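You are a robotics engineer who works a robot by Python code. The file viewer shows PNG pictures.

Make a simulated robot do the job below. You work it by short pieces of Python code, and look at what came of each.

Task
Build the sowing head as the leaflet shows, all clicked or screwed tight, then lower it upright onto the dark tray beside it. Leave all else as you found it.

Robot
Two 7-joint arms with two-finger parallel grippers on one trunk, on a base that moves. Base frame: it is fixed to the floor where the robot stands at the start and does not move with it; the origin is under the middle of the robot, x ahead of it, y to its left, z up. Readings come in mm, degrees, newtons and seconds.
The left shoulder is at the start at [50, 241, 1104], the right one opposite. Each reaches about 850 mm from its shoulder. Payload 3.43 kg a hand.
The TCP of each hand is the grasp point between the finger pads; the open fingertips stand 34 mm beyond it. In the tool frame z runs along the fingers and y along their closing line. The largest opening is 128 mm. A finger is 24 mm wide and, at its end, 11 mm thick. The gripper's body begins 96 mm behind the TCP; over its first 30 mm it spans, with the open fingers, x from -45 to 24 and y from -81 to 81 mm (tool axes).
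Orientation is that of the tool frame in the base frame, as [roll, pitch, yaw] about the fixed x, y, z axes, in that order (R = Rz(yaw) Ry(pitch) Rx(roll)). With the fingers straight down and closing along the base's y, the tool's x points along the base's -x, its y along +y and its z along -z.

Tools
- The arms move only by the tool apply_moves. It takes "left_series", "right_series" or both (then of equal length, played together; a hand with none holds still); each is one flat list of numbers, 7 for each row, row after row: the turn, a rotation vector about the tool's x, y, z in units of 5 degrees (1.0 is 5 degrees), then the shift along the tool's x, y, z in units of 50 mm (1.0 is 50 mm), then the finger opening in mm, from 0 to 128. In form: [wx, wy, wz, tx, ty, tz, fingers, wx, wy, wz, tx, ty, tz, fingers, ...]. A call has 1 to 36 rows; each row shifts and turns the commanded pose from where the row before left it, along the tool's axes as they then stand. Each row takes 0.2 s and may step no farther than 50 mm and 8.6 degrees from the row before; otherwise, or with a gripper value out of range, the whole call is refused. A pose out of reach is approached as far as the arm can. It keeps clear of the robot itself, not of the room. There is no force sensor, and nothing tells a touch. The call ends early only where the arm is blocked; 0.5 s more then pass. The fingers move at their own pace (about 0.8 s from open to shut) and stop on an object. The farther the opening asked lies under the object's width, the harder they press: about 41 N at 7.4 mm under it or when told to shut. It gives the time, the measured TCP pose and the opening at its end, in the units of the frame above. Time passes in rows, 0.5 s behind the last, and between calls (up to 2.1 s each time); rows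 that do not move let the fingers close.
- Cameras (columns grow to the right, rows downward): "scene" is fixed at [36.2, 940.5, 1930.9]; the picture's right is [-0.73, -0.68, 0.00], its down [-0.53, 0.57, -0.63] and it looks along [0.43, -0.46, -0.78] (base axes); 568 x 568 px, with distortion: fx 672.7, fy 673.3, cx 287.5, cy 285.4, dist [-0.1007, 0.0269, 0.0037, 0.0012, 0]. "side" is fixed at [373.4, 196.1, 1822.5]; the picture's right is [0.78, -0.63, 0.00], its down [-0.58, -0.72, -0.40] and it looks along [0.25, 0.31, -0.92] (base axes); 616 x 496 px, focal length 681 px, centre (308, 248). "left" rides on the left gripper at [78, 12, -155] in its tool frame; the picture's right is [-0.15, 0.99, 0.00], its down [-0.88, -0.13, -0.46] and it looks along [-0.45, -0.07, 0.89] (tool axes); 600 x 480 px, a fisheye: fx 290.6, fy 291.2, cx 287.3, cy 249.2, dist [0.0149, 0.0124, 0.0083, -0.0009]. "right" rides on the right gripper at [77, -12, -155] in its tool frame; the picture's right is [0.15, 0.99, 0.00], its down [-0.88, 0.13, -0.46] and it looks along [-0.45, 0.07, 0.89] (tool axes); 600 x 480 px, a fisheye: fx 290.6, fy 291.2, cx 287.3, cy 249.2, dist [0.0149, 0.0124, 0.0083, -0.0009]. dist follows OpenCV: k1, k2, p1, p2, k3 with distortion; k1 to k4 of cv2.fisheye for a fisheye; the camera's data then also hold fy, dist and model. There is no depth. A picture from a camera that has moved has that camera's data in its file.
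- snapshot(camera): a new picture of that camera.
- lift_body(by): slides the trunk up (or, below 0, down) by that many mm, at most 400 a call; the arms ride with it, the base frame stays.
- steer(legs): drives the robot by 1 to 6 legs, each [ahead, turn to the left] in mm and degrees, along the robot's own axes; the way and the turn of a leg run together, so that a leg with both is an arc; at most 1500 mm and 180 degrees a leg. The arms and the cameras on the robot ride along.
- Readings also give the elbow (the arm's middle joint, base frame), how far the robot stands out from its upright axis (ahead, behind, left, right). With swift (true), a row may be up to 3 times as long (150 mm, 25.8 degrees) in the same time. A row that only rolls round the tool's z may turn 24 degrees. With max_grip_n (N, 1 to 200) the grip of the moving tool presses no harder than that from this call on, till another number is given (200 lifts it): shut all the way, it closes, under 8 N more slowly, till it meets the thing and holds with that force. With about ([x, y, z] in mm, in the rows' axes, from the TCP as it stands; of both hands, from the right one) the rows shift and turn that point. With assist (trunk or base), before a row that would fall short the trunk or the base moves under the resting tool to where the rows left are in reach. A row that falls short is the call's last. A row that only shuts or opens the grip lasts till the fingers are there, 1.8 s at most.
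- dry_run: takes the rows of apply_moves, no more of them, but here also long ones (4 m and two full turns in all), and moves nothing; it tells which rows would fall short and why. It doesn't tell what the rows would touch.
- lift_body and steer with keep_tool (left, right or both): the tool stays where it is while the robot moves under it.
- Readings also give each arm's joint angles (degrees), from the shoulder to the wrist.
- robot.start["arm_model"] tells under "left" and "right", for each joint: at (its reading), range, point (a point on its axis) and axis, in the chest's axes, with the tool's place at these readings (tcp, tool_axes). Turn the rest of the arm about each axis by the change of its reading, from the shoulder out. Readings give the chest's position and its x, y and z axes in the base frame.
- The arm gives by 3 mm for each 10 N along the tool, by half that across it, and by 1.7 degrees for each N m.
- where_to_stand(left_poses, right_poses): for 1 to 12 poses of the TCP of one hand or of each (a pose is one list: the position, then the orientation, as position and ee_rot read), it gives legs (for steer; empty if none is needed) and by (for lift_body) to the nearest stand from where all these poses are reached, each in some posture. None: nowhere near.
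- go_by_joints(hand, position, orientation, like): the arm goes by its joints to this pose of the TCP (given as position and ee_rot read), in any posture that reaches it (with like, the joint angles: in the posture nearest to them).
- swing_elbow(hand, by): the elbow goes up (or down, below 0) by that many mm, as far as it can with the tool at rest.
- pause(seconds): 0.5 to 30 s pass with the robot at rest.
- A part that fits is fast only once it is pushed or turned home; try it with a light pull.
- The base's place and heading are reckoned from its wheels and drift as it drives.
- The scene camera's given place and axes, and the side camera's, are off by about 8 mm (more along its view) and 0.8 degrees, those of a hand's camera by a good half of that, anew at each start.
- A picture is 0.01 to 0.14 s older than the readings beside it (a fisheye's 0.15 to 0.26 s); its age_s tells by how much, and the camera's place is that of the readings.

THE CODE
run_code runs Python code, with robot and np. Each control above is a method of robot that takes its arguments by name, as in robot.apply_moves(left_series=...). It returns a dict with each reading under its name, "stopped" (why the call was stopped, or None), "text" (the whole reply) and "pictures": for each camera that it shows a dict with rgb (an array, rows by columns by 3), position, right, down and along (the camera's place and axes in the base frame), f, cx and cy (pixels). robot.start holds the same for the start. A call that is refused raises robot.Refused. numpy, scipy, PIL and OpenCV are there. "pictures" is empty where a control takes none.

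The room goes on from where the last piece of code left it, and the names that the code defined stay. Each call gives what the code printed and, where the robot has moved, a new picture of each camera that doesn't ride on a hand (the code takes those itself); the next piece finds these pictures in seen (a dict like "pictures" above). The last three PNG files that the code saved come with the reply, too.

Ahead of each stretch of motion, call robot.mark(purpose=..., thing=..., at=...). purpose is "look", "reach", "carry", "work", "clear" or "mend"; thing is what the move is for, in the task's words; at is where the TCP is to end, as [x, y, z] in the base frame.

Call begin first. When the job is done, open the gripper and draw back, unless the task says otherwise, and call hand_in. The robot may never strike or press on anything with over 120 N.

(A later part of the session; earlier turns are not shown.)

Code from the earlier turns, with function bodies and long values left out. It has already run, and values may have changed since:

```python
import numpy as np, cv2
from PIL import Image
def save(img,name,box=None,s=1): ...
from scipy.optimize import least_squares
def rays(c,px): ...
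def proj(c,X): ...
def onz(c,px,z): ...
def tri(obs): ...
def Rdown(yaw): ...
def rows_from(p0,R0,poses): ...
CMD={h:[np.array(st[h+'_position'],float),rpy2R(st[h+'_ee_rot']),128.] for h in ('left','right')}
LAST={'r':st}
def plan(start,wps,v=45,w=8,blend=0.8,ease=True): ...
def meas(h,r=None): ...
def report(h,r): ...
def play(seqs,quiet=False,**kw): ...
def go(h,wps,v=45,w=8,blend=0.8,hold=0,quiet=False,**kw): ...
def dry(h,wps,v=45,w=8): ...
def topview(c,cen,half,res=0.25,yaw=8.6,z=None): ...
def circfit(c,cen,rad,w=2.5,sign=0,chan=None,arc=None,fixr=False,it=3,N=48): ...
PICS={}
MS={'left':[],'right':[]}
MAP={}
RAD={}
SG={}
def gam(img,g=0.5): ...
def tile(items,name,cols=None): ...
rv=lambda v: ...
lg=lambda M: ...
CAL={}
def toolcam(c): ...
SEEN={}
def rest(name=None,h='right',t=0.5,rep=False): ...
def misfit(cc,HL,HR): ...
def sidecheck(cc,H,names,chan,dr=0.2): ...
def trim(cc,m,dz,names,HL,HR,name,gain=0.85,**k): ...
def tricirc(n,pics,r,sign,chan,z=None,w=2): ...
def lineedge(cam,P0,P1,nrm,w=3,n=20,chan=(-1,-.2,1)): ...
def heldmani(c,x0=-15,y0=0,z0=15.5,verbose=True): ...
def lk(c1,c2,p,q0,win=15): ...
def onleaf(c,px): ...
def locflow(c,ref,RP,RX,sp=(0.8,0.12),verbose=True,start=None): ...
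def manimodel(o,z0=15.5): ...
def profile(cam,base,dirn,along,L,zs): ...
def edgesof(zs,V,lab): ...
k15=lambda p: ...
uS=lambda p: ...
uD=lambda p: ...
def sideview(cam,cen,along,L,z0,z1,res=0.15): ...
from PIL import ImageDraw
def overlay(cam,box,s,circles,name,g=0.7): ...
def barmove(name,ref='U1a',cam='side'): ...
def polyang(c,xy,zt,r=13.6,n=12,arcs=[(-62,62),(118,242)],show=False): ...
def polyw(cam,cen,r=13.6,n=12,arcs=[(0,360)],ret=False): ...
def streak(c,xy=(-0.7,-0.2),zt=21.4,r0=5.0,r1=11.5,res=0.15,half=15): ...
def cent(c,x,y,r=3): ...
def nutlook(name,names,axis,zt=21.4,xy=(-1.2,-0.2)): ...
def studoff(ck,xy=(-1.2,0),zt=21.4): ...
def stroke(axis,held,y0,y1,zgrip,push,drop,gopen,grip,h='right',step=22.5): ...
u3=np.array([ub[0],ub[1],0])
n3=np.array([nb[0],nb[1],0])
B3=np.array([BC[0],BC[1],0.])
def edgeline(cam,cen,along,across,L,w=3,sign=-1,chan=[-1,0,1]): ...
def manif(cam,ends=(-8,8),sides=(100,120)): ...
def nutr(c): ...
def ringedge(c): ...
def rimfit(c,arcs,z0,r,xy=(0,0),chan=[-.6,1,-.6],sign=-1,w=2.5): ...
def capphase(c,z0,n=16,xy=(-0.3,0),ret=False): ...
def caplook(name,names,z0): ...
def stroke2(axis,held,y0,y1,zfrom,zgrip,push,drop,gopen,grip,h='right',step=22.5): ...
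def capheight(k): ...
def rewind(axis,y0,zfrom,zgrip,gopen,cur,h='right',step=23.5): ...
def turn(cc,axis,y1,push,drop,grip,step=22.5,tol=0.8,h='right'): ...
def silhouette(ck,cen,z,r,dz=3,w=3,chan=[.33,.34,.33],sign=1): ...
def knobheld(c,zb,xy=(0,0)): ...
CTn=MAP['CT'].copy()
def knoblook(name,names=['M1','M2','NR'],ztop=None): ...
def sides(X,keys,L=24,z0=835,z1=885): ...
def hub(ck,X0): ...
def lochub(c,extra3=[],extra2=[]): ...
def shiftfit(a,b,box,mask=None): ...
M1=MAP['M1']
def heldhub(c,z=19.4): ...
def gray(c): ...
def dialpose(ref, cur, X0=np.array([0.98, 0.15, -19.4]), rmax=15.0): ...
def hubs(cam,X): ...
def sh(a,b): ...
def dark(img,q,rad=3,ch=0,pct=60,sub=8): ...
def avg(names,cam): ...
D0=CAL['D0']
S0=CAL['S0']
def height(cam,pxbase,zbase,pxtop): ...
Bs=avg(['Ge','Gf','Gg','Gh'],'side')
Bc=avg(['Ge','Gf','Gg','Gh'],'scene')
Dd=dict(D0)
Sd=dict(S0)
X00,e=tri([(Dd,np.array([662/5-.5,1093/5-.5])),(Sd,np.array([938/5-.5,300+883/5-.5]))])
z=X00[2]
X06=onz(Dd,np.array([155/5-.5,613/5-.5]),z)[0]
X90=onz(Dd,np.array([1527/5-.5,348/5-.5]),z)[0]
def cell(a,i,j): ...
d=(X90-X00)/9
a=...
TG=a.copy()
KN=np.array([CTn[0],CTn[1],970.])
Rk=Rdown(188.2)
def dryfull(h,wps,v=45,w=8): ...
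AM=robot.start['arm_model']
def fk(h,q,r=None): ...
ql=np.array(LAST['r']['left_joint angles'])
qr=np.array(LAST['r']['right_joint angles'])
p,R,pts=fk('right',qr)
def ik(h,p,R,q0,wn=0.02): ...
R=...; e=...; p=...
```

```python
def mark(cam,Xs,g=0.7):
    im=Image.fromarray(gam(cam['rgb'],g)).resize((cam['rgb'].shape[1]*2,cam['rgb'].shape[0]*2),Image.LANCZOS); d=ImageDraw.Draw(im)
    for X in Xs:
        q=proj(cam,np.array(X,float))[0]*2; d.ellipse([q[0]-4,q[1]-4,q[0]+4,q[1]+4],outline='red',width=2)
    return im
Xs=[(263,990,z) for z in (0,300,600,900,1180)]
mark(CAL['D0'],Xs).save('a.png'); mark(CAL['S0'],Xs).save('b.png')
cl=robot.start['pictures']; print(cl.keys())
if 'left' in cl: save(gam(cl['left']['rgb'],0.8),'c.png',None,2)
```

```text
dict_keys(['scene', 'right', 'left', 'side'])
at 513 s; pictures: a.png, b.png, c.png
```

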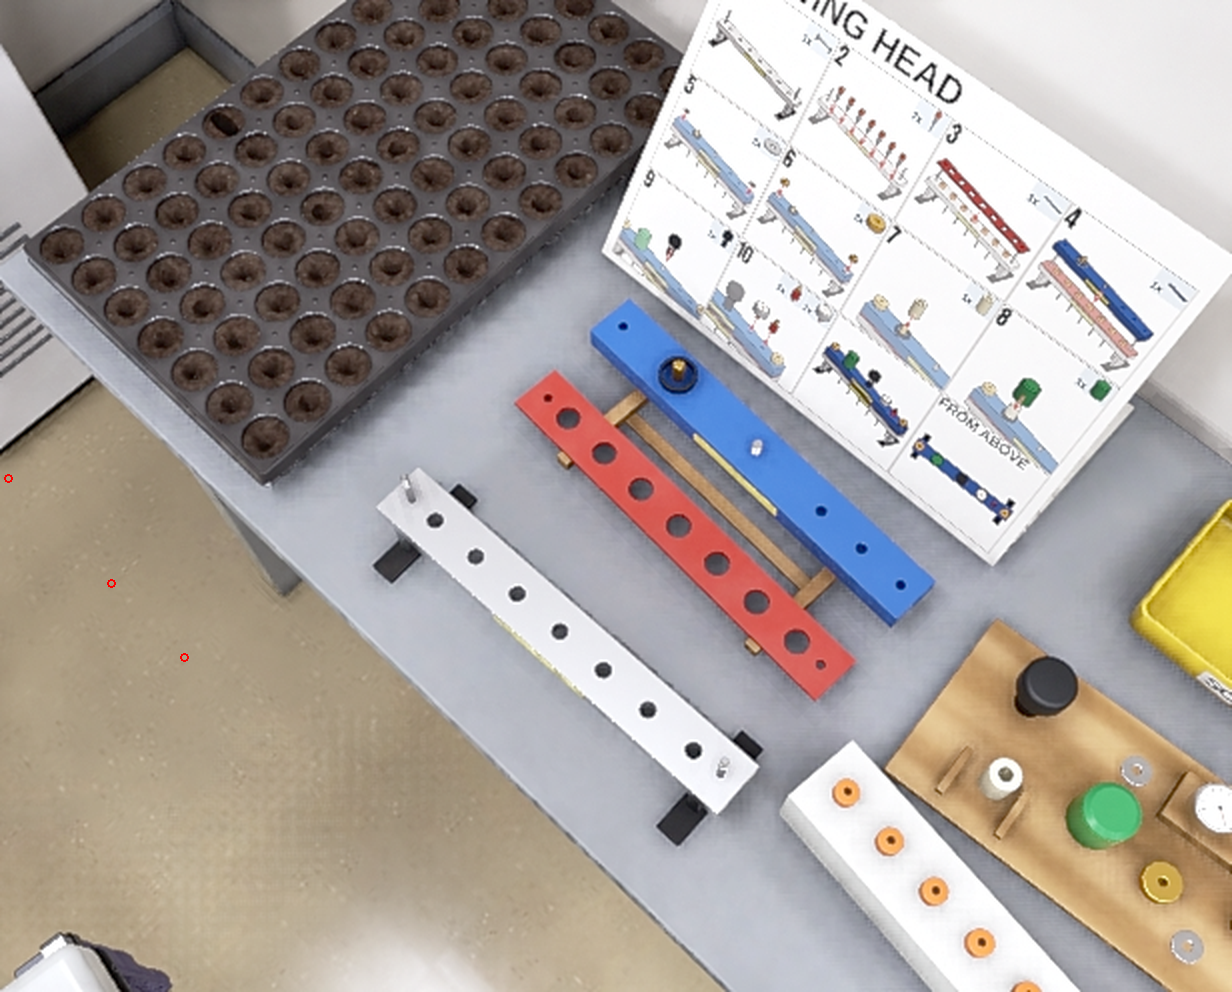

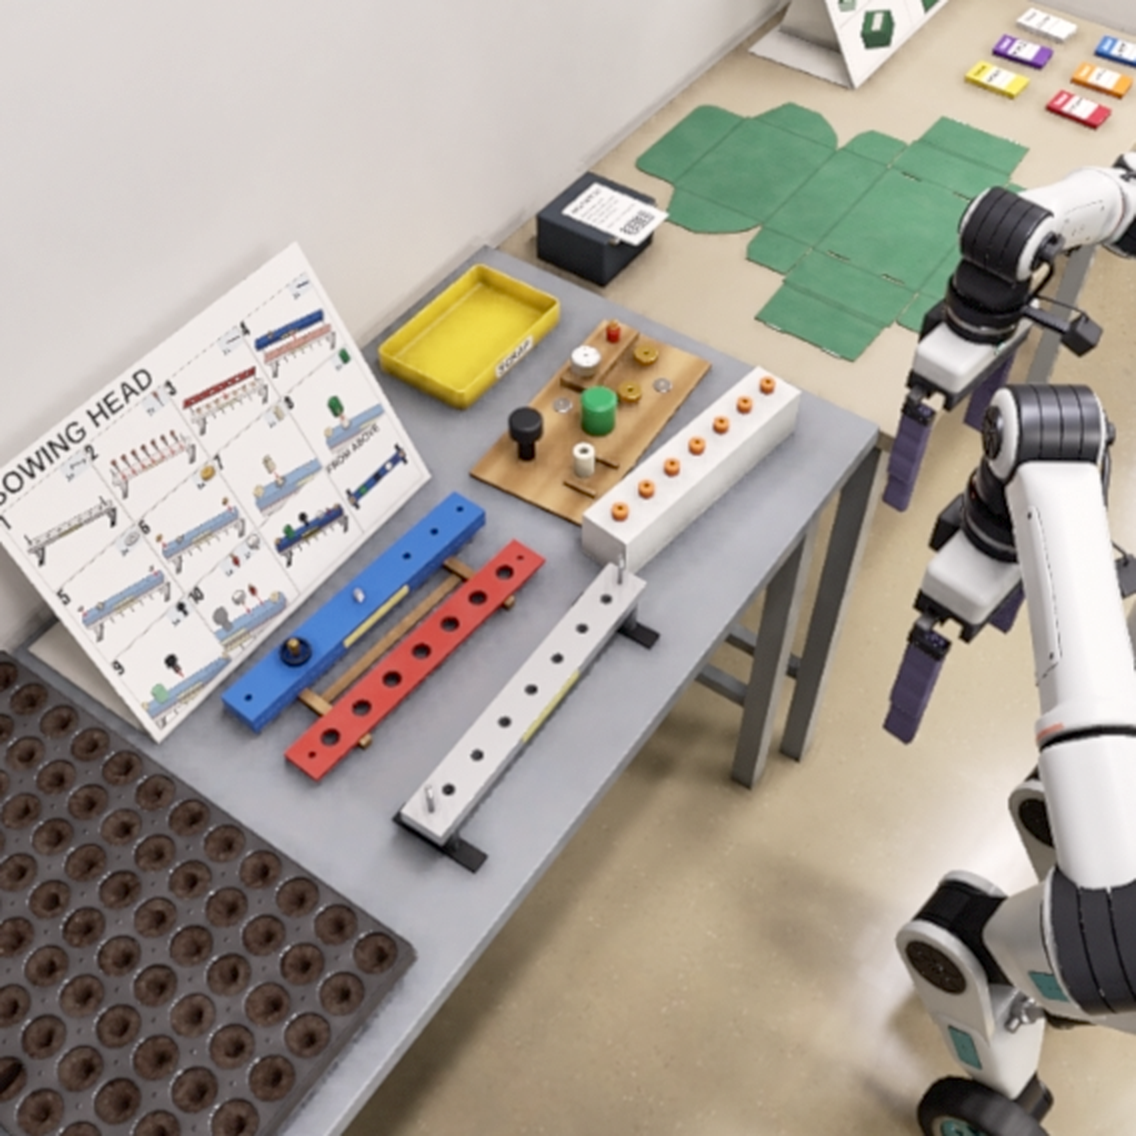

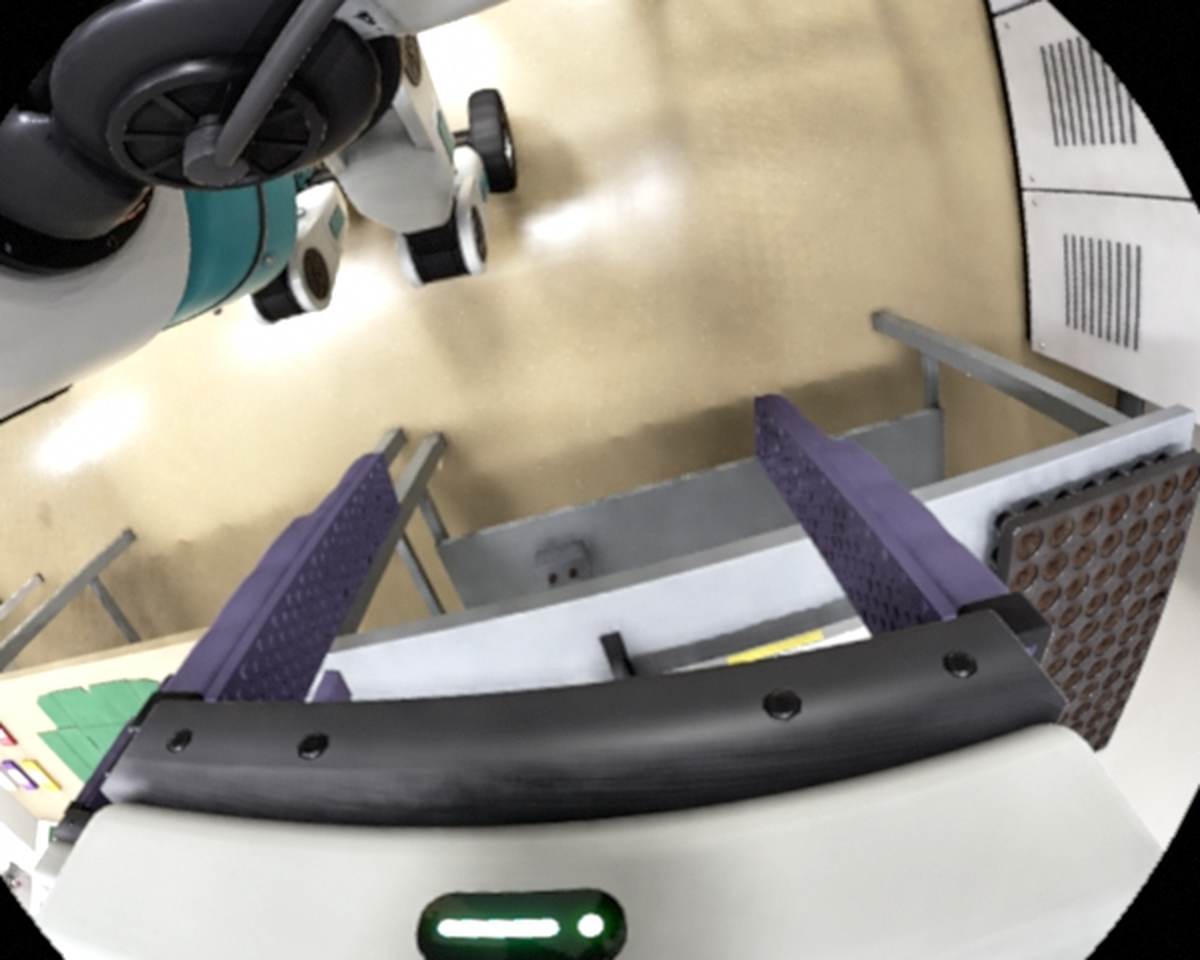

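```python
for px in ((0,452),(95,385)): print(onz(CAL['D0'],np.array(px)/2,0),onz(CAL['D0'],np.array(px)/2,60))
L=robot.start['pictures']['left']
for px in ((990,10),(1018,150),(1030,345)): print(onz(L,np.array(px)/2,0),onz(L,np.array(px)/2,60))
```

```text
[[ 216.7 1429.6   -0. ]] [[ 222.1 1388.7   60. ]]
[[ 382.4 1440.     0. ]] [[ 382.3 1398.8   60. ]]
[[-342.3 1364.7    0. ]] [[-319.6 1314.9   60. ]]
[[  -3.  1421.2    0. ]] [[   3.5 1368.7   60. ]]
[[ 497.3 1486.6    0. ]] [[ 480. 1431.   60.]]
at 513 s; pictures: none, as the robot has not moved
```

```python
pr,Rr,_=CMD['right']; pn=np.r_[pr[:2],957.]
sr=[(pn,Rr,0),(pn,Rr,46)]
sr2=plan((pn,Rr,46),[(pn+[0,0,45],Rr,48,22),(np.array([585,290,1045.]),Rdown(116),55,45),(np.array([625,130,1060.]),Rdown(125),60,45)])
sl=plan(CMD['left'],[(np.array([612,720,1065.]),rv(lg(Rk@CMD['left'][1].T)*0.42)@CMD['left'][1],95),(np.r_[KN[:2]+[4,18],1038.],Rk,58),(np.r_[KN[:2],1018.],Rk,56,20)],v=45,w=8)
print(len(sr2),len(sl))
n=max(len(sr2),len(sl)); A_=sr+sr2+[sr2[-1]]*(n-len(sr2)); B_=[tuple(CMD['left'])]*2+sl+[sl[-1]]*(n-len(sl))
print(robot.dry_run(right_series=rows_from(CMD['right'][0],CMD['right'][1],A_),left_series=rows_from(CMD['left'][0],CMD['left'][1],B_))['text'])
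print(MS.keys())
```

```text
9 15
every row is in reach
dict_keys(['left', 'right'])
at 513 s; pictures: scene, side
```

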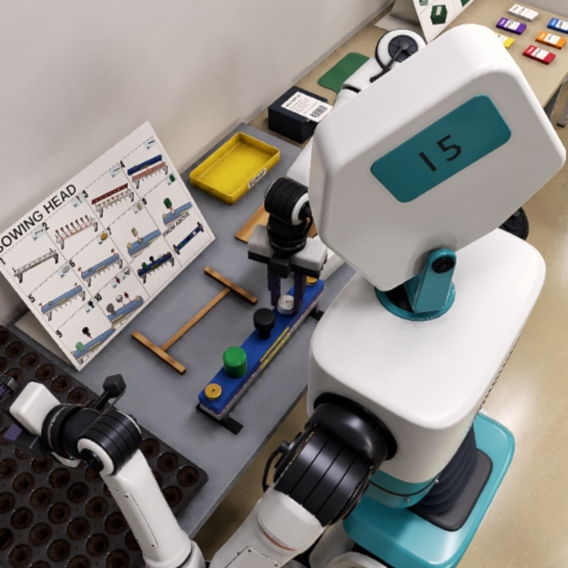

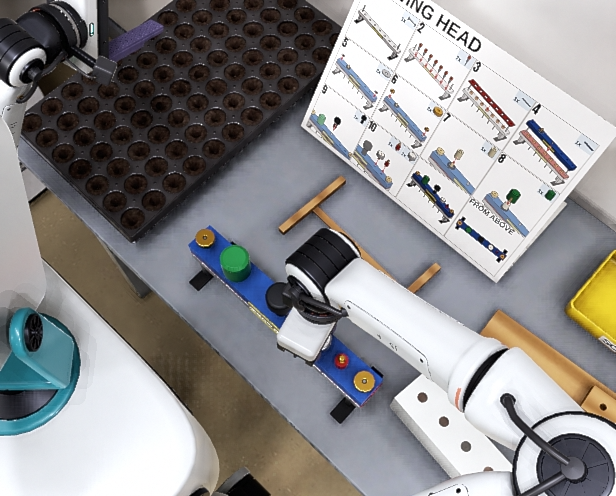

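```python
robot.mark(purpose='clear',thing='gauge',at=[625.,130.,1060.])
play({'right':sr},quiet=True)
robot.mark(purpose='reach',thing='sowing head',at=[float(KN[0]),float(KN[1]),960.])
play({'right':sr2,'left':sl},quiet=True)
c=rest('Ha',h='left',rep=True); report('right',LAST['r']); print(LAST['r']['left_elbow'],LAST['r']['chest position'])
save(gam(c['rgb'],0.7),'a.png',None,2)
```

```text
left t=518.1 p=[ 539.   449.8 1017.7] err=[-3.1 -0.3 -0.3] rerr=[0.0, 0.0, -0.2] g=55.7 q=[104, 9, -90, 106, -76, 88, 97] 
right t=518.1 p=[ 623.1  129.5 1059. ] err=[-1.9 -0.5 -1. ] rerr=[0.06, -0.08, -0.2] g=59.6 q=[134, 74, -118, 116, -74, 98, 104] 
[516.7, 748.0, 1259.5] [208.5, 431.5, 1183.9]
at 518 s; pictures: scene, side, a.png
```

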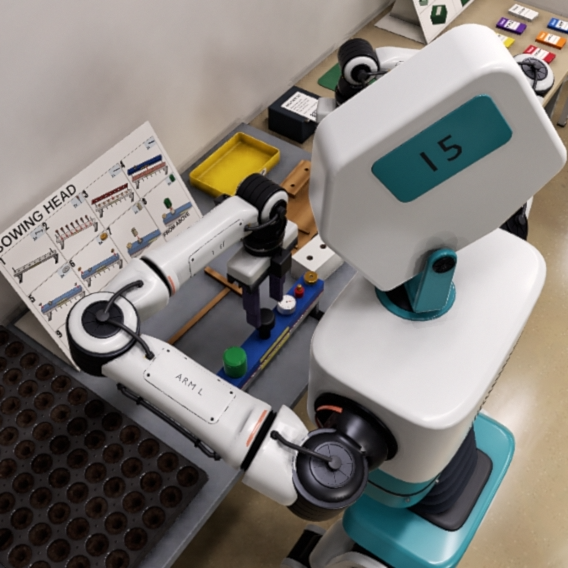

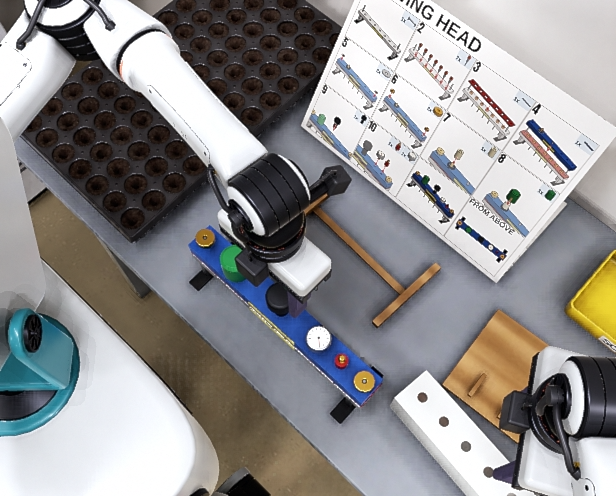

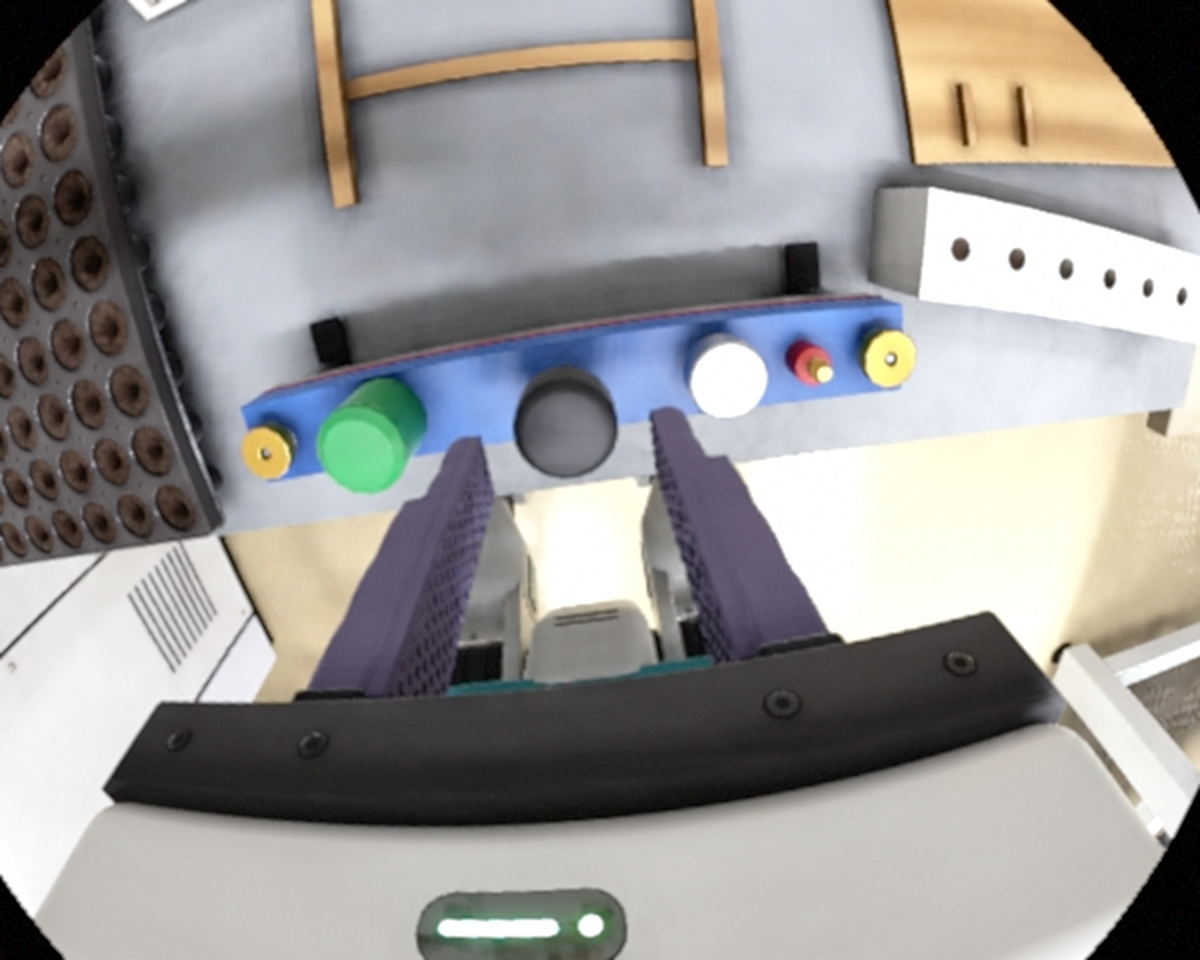

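```python
pm,_=meas('left'); CMD['left'][0]=pm.copy(); R=CMD['left'][1]
q=np.r_[KN[:2],961.]
go('left',[(np.r_[KN[:2],1003.],R,54,16),(q,R,52,20)],quiet=True)
c=rest('Hb',h='left',rep=True)
save(gam(c['rgb'],0.6),'a.png',(180,130,400,330),6)
# knob in the left tool frame by the nominal mount
Xk,r_,e=circfit(c,KN-[0,0,3],19.2,w=5,arc=[(120,250)],fixr=True); p,Rm=meas('left'); print(Xk,e,(Xk-p)@Rm)
```

```text
left t=519.8 p=[545.5 448.2 961.2] err=[ 3.4 -1.9  0.2] rerr=[0.01, -0.1, -0.2] g=53.0 q=[99, 8, -95, 107, -83, 84, 98] 
[539.3 452.8 967. ] 0.09334119868455204 [-5.4 -5.4 -5.8]
at 520 s; pictures: scene, side, a.png
```

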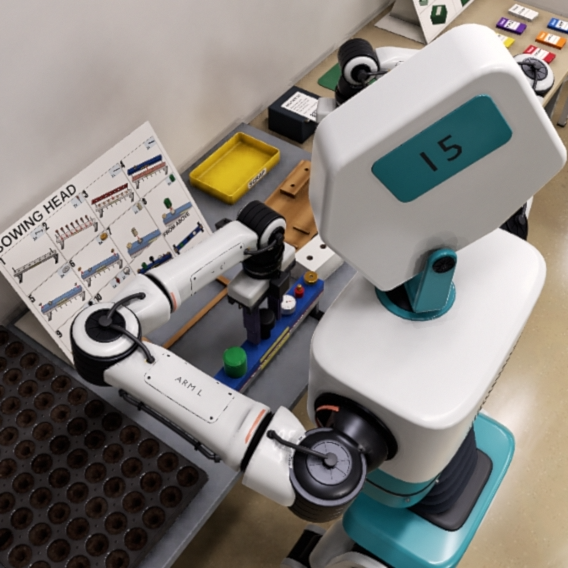

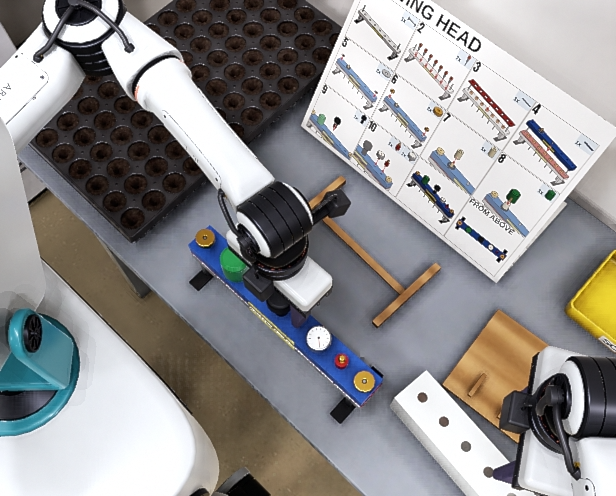

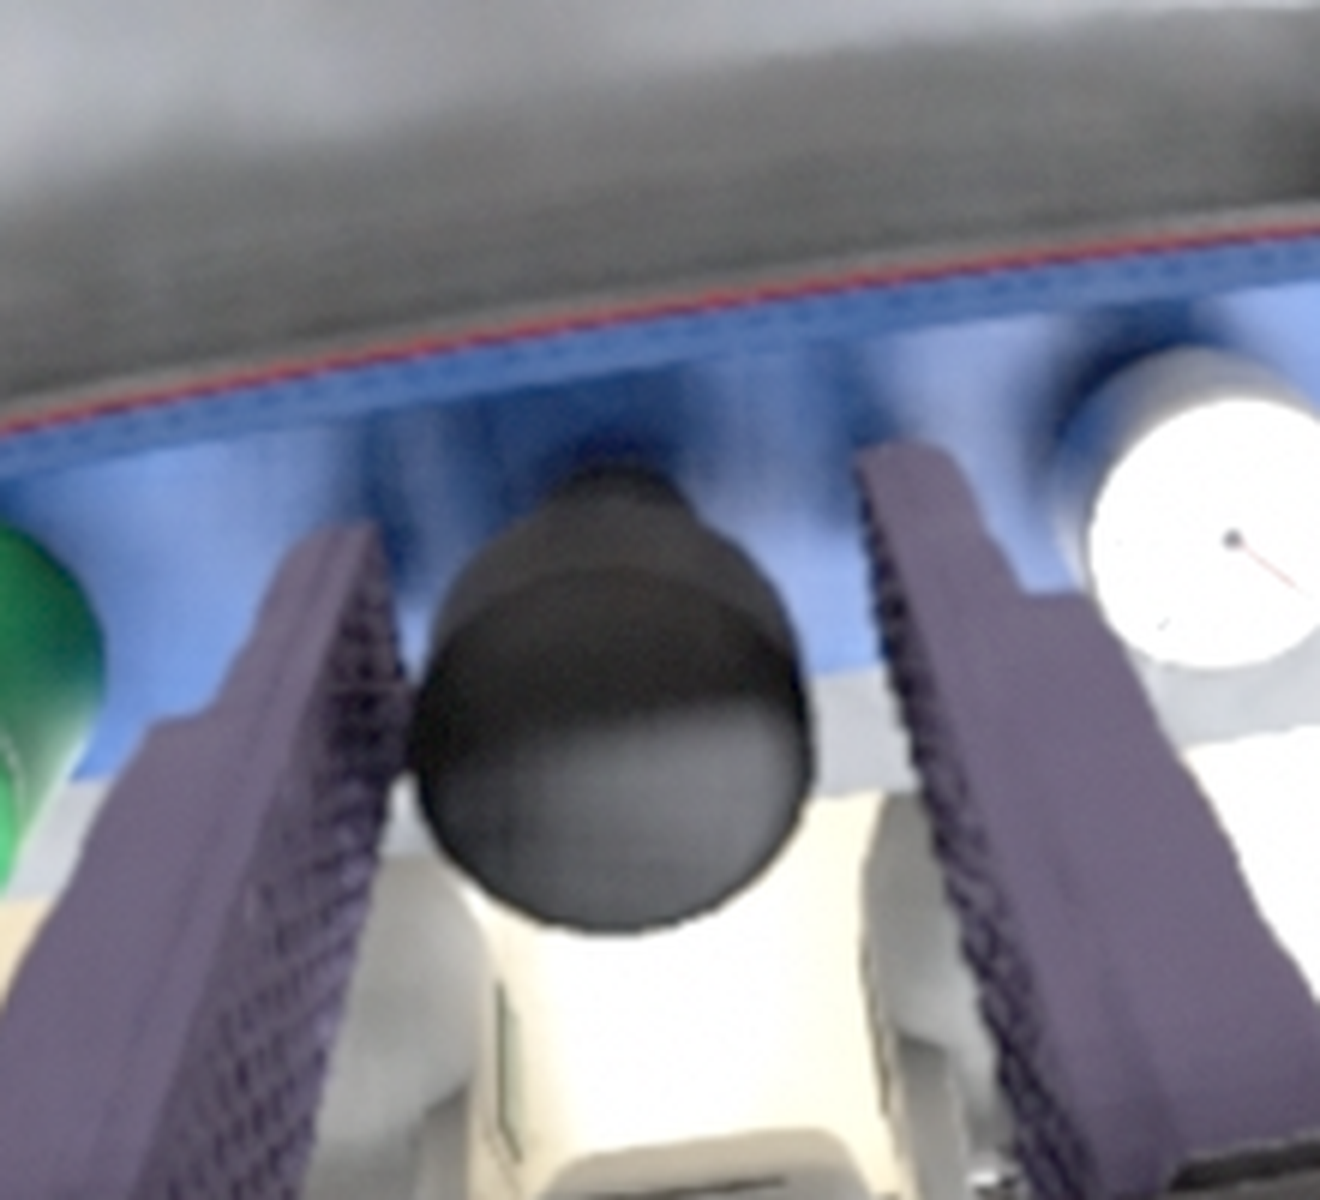

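```python
def intool(cam,px,zt,p,R):
    d=rays(cam,np.array(px,float))[0]@R; o=(cam['position']-p)@R; return o+d*(zt-o[2])/d[2]
tc=toolcam(PICS['Ga']); 
for px in ((180+418/5-.5,100+542/5-.5),(180+757/5-.5,100+592/5-.5)): print('right',intool(tc,px,34,np.zeros(3),np.diag([-1.,1,-1])))
p,Rm=meas('left')
for px in ((180+372/6-.5,130+522/6-.5),(180+860/6-.5,130+460/6-.5)): print('left',intool(c,px,34,p,Rm))
# PnP of the left camera on the head's landmarks
def pnp(c,names,P3=None):
    p0=c['position']; M0=np.c_[c['right'],c['down'],c['along']]; x=np.zeros(6)
    def cam(x):
        d=dict(c); M=rv(x[3:])@M0; d.update(position=p0+x[:3],right=M[:,0],down=M[:,1],along=M[:,2]); return d
    for w in (7,4,2.5,2):
        ck=cam(x); ob=[]
        for X,r,sg,ch in names:
            try: Xf,rf,e=circfit(ck,X,r,w=min(w,r*.9),sign=sg,chan=ch)
            except Exception: continue
            if e<0.4 and abs(rf-r)<1.0: ob.append((X,proj(ck,Xf)[0]))
        s=least_squares(lambda x:np.r_[(proj(cam(x),np.array([o[0] for o in ob]))-np.array([o[1] for o in ob])).ravel()/0.3,x[:3]/4,x[3:]/0.5],x,loss='soft_l1'); x=s.x
    print(len(ob),np.round(x,2).tolist(),np.round(np.abs(s.fun[:-6]).mean()*.3,2)); return cam(x)
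NLp=B3+149.9*u3+1.65*n3+[0,0,925.4]
LM=[(MAP['NR'],RAD['NR'],*SG['NR']),(NLp,RAD['NR'],*SG['NR']),(np.r_[M1[:2],934.0],16.5,-1,None)]+[(MAP[o],RAD[o],*SG[o]) for o in ('O1','O2','O3')]+[(cell(TG,i,j),18.5,1,[-.3,.3,1]) for i in range(6) for j in range(2)]
for n in ('Ha','Hb'):
    ck=pnp(PICS[n],LM); p,Rm=PICS[n]['tcp']; print(n,'cam in tool',(ck['position']-p)@Rm, 'nominal',(PICS[n]['position']-p)@Rm)
p,Rm=meas('left')
for px in ((180+372/6-.5,130+522/6-.5),(180+860/6-.5,130+460/6-.5)): print('left pnp',intool(ck,px,34,p,Rm))
```

```text
right [ 11.7 -23.3  34. ]
right [10.9 24.  34. ]
left [ 10.2 -32.   34. ]
left [ 9.3 25.1 34. ]
15 [-2.41, -3.89, -5.8, -0.12, 0.04, -0.35] 0.1
Ha cam in tool [  76.7   14.8 -150.8] nominal [  79.6   11.3 -156.6]
11 [-1.78, -2.72, -6.18, -0.06, -0.02, -0.27] 0.17
Hb cam in tool [  74.2   12.7 -149.3] nominal [  76.4   10.3 -155.5]
left pnp [ 10.5 -28.2  34. ]
left pnp [ 9.3 27.  34. ]
at 520 s; pictures: none, as the robot has not moved
```

```python
CMD['left'][0]=np.array([544.8,448.5,961.2]); R=CMD['left'][1]
q=np.r_[KN[:2],961.2]
play({'left':[(q,R,52),(q,R,0)]},quiet=True,max_grip_n=200)
c=rest('Hc',h='left',rep=True)
ck=pnp(c,LM); p,Rm=meas('left'); print((ck['position']-p)@Rm)
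save(gam(c['rgb'],0.6),'a.png',(180,130,400,330),6)
print(barmove('Hc','Ha'))
```

```text
left t=521.6 p=[541.5 450.  960.5] err=[-0.6 -0.1 -0.7] rerr=[-0.01, 0.1, 0.0] g=37.9 q=[99, 9, -95, 108, -83, 84, 98] 
10 [-2.19, -3.08, -6.24, -0.12, -0.11, -0.32] 0.11
[  74.9   13.1 -150.6]
[([0.0, 0.0], 1.0), ([6.7, -5.3], 0.88), ([-0.8, 1.2], 0.82), ([-0.0, 0.0], 1.0), ([0.0, 0.0], 1.0)]
at 522 s; pictures: scene, side, a.png
```

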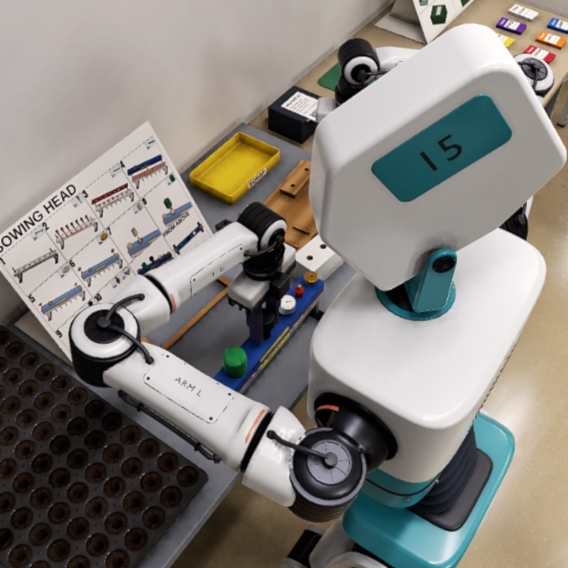

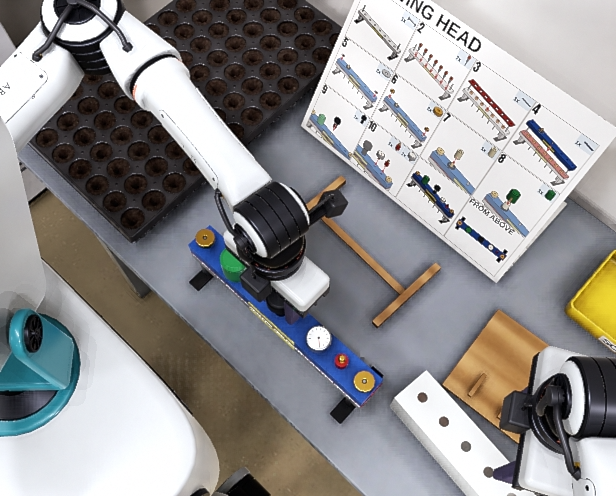

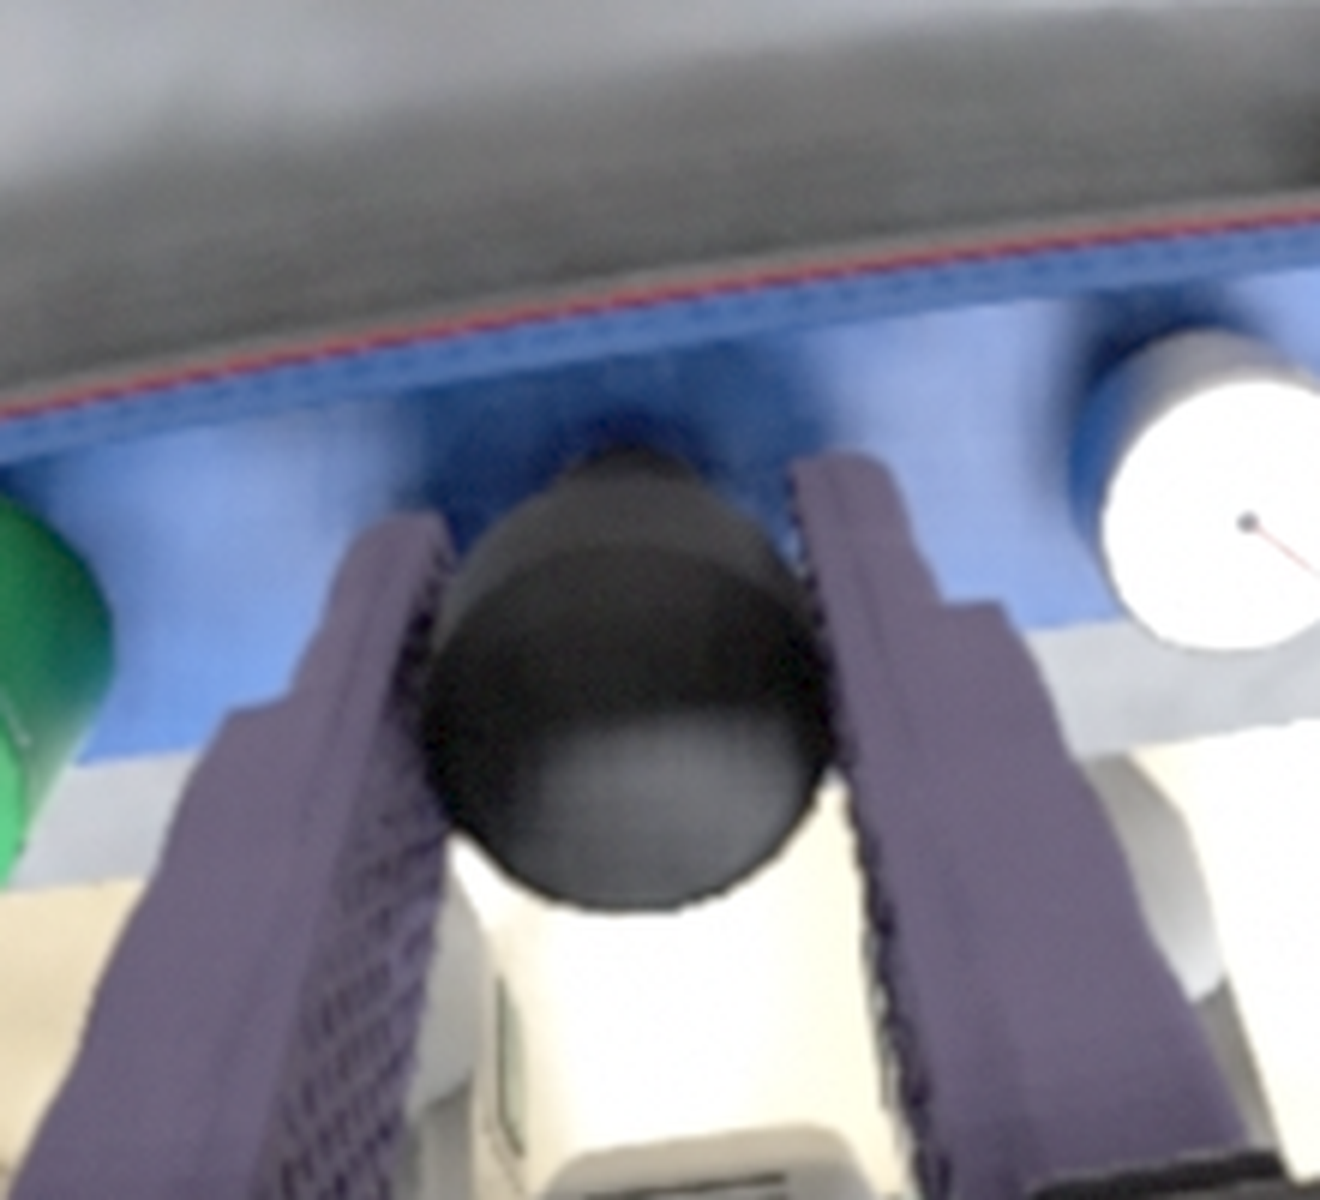

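```python
TT=cell(TG,2,3)
robot.mark(purpose='carry',thing='sowing head',at=[float(TT[0]),float(TT[1]),1011.])
p,R,_=CMD['left']
go('left',[(p+[0,0,8],R,0,4),(p+[0,0,28],R,0,8)],quiet=True)
c=rest('Hd',h='left',rep=True)
for bx in ((228,200,262,240),(372,195,400,235),(265,215,305,285)):
    print(np.round(shiftfit(PICS['Hc']['rgb'],c['rgb'],bx),2))
tile([(gam(PICS[n]['rgb'],0.7),(60,110,520,310),3) for n in ('Hc','Hd')],'a.png',cols=1)
```

```text
left t=523.9 p=[543.  453.  989.4] err=[0.9 2.9 0.2] rerr=[0.08, 0.11, -0.1] g=37.9 q=[101, 10, -92, 108, -80, 86, 98] 
[-0.1 -0. ]
[-0.1  0. ]
[-0.2  0.1]
at 524 s; pictures: scene, side, a.png
```

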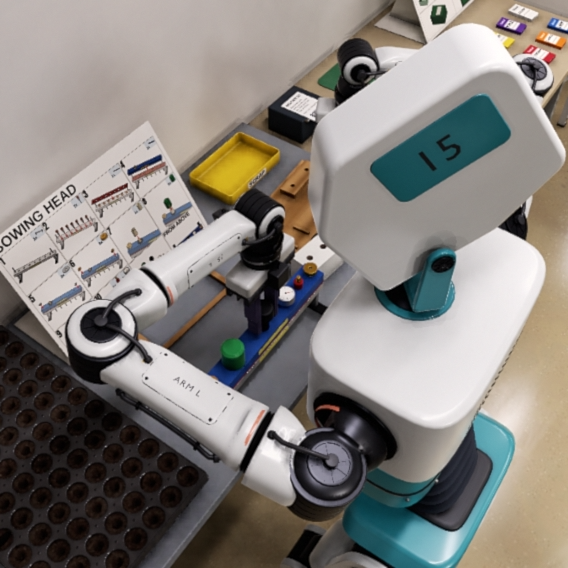

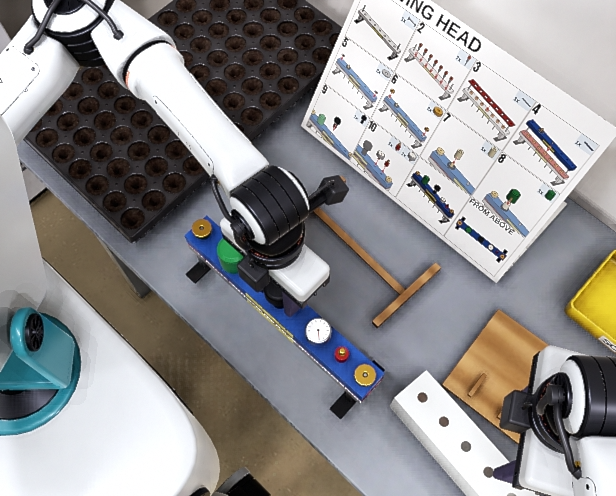

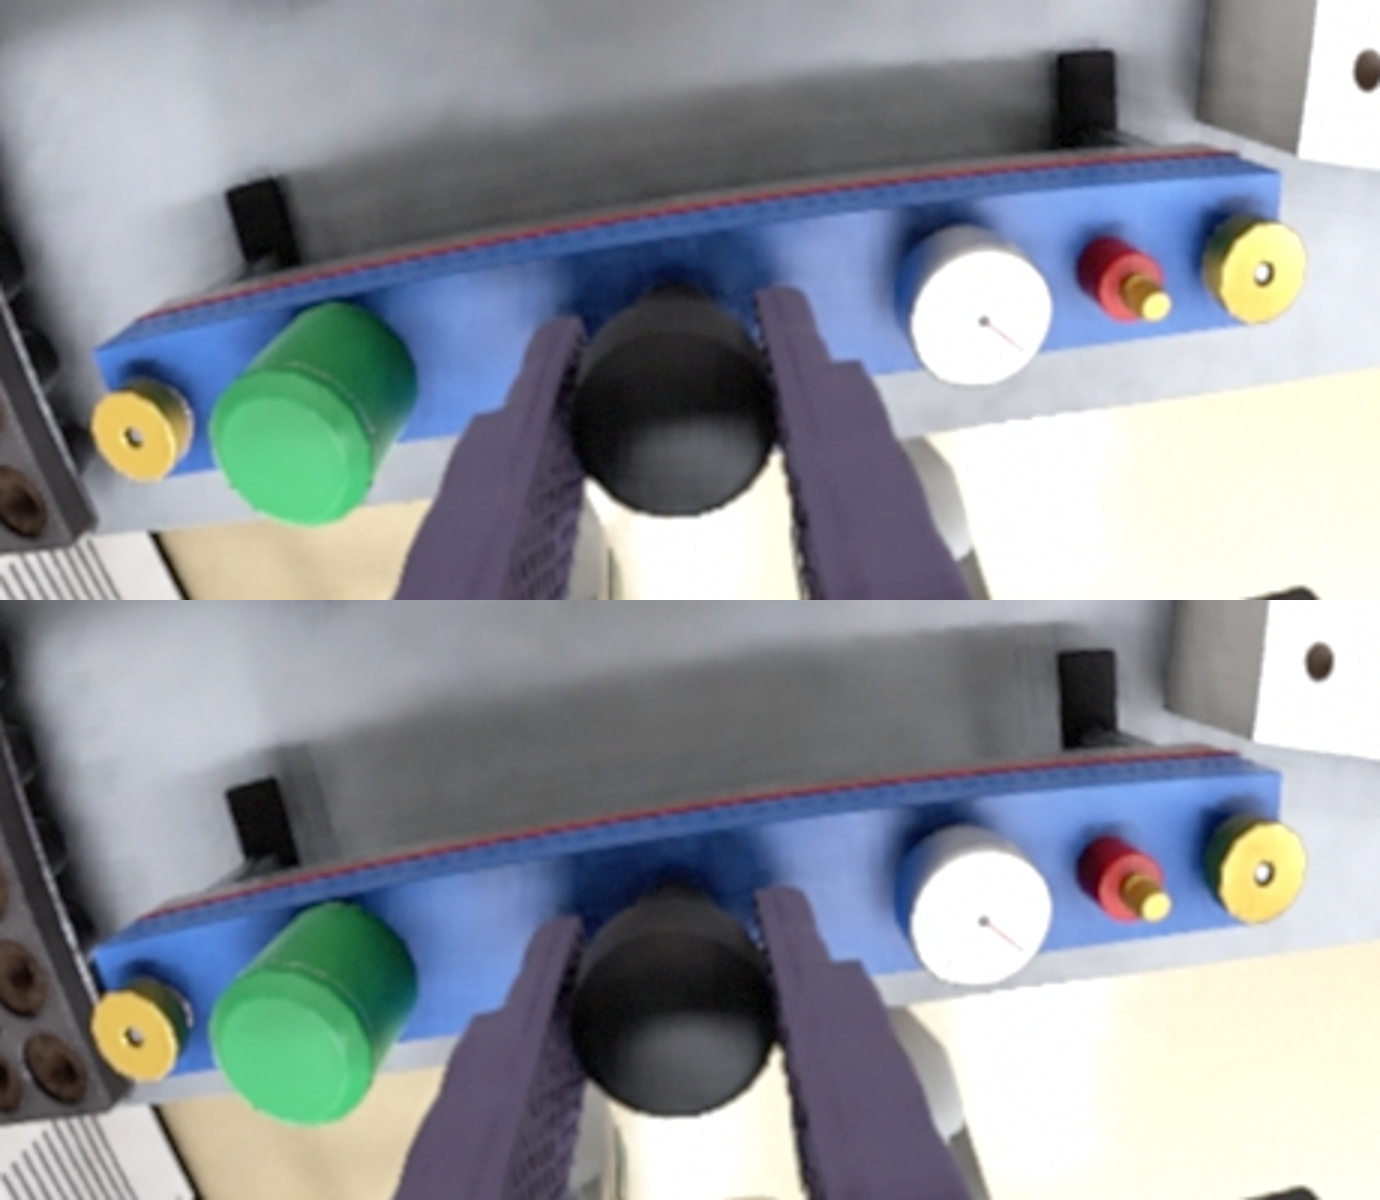

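```python
pm,_=meas('left'); CMD['left'][0]=pm.copy(); R=CMD['left'][1]; Rt=Rdown(187.9)
wps=[(pm+[0,8,40],R,0,16),(pm+[-2,55,60],R,0,24),(np.r_[TT[:2]+[2,-45],1049.],Rt,0,32),(np.r_[TT[:2],1030.],Rt,0,18)]
print(dry('left',wps))
go('left',wps,blend=1.6,quiet=True)
c=rest('He',h='left',rep=True); print(LAST['r']['left_elbow'])
for bx in ((372,195,400,235),(265,215,305,285),(150,220,185,270)):
    print(np.round(shiftfit(PICS['Hc']['rgb'],c['rgb'],bx),2))
save(gam(c['rgb'],0.6),'a.png',(40,40,560,380),3)
```

```text
every row is in reach
left t=529.2 p=[ 526.5  859.  1029.4] err=[-1.6 -1.  -0.6] rerr=[-0.03, 0.2, 0.2] g=37.9 q=[101, 78, -86, 115, -82, 102, 38] 
[262.9, 984.8, 1200.2]
[-0.  -0.2]
[-0.9  0.8]
[-0.2  0.4]
at 529 s; pictures: scene, side, a.png
```

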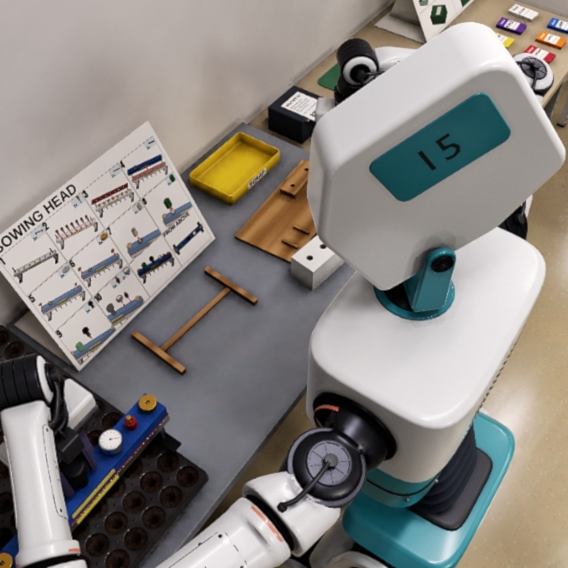

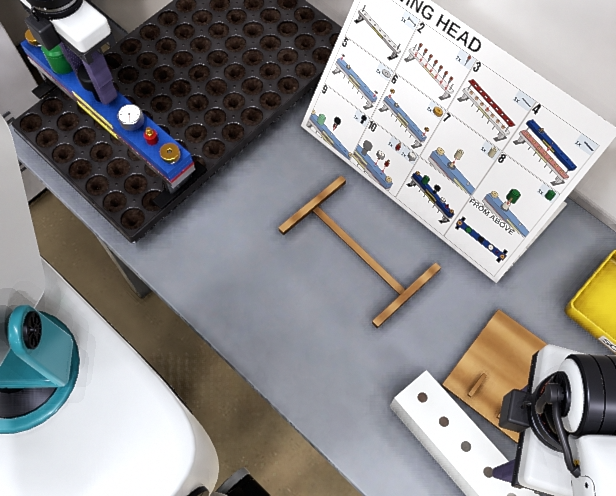

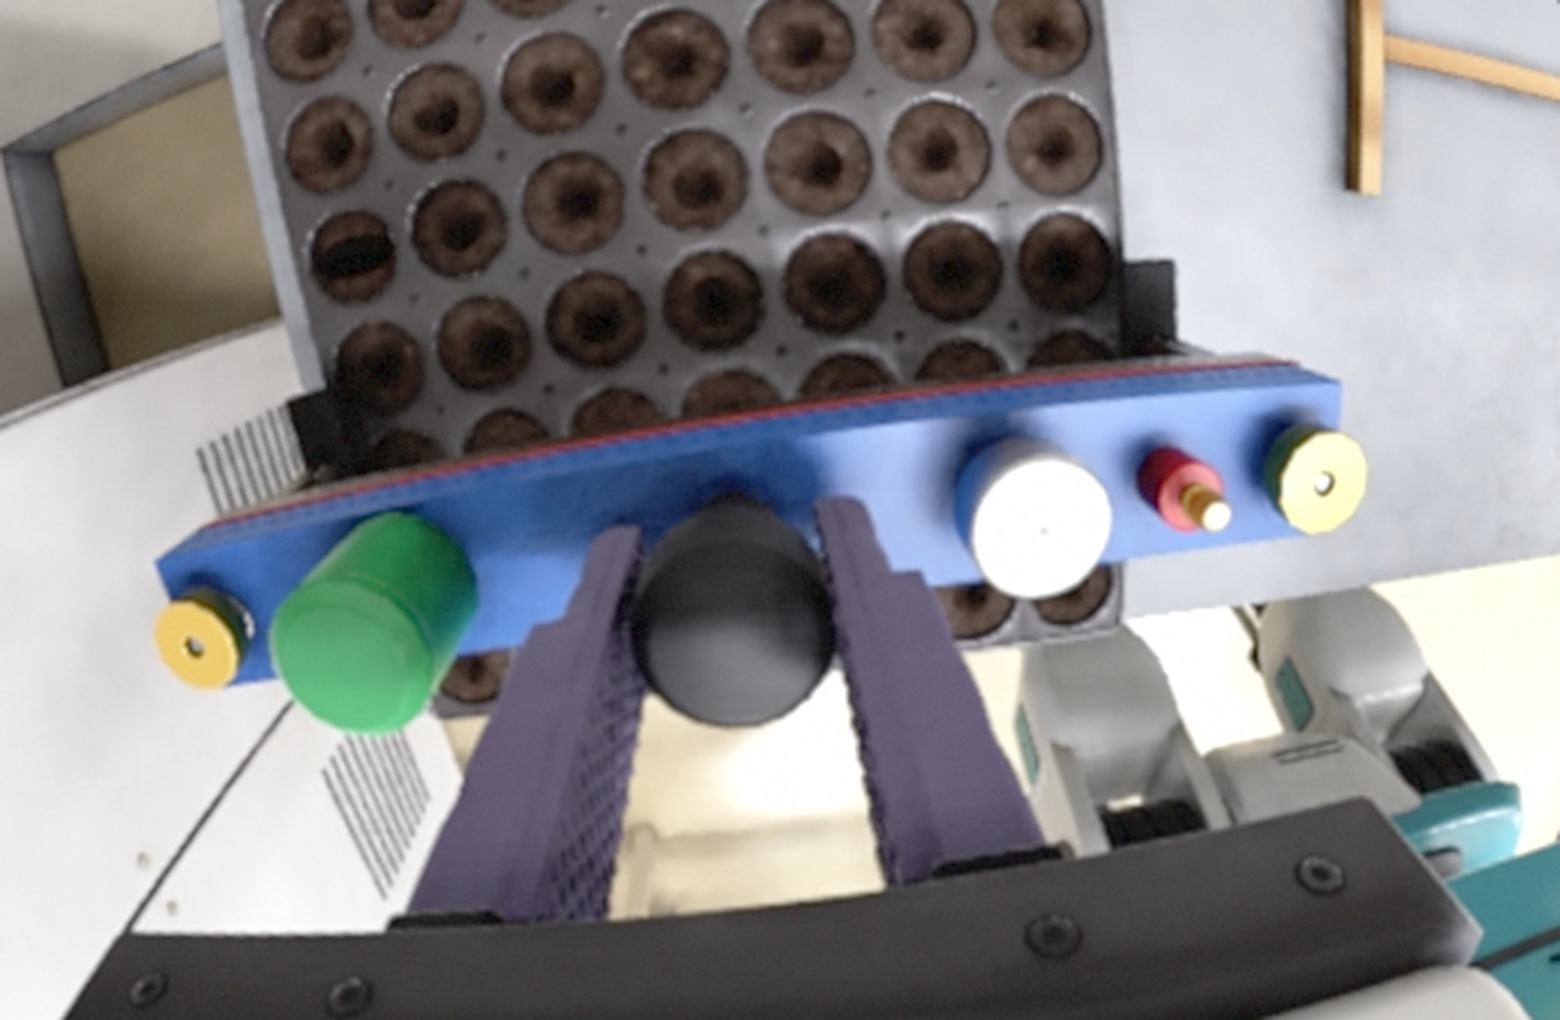

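```python
cH=PICS['Hc']; c_=c; c=cH; ckH=pnp(cH,LM); c=c_
LT=[(cell(TG,i,j),18.5,1,[-.3,.3,1]) for i in range(4,9) for j in range(7)]
ckE=pnp(c,LT)
ub_=(NLp-MAP['NR']); ub_[2]=0; ub_/=np.linalg.norm(ub_); nb_=np.array([ub_[1],-ub_[0],0]); print(ub_)
KC=np.r_[KN[:2],0]
# feet in the head frame, from the picture on the table
a=gam(topview(ckH,KC+[0,0,824],(190,80),res=0.2,yaw=8.2),0.6)
b=gam(topview(ckE,np.r_[TT[:2],869.6],(190,130),res=0.2,yaw=7.88),0.6)
def grid(a,hx,hy,res=0.2):
    im=Image.fromarray(a); d=ImageDraw.Draw(im)
    for v in range(-180,181,10):
        x=(hx-v)/res; d.line([(x,0),(x,14)],fill='red'); d.text((x-8,16),str(v),fill='red')
    for v in range(-hy,hy+1,10):
        y=(hy-v)/res; d.line([(0,y),(14,y)],fill='red'); d.text((16,y-5),str(v),fill='red')
    return im
grid(a,190,80).save('a.png'); grid(b,190,130).save('b.png')
print(ckH['position']-np.r_[KN[:2],0], ckE['position']-np.r_[TT[:2],0])
tile([(gam(SEEN['He']['side']['rgb'],0.5),(120,120,240,240),8),(gam(SEEN['He']['scene']['rgb'],0.5),(100,380,220,500),8)],'c.png')
```

```text
10 [-2.19, -3.08, -6.24, -0.12, -0.11, -0.32] 0.11
24 [-3.1, -3.79, -4.76, -0.13, 0.04, -0.09] 0.18
[-0.1  1.   0. ]
[  75.7   -2.3 1111. ] [  74.2   -3.3 1180.9]
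at 529 s; pictures: a.png, b.png, c.png
```

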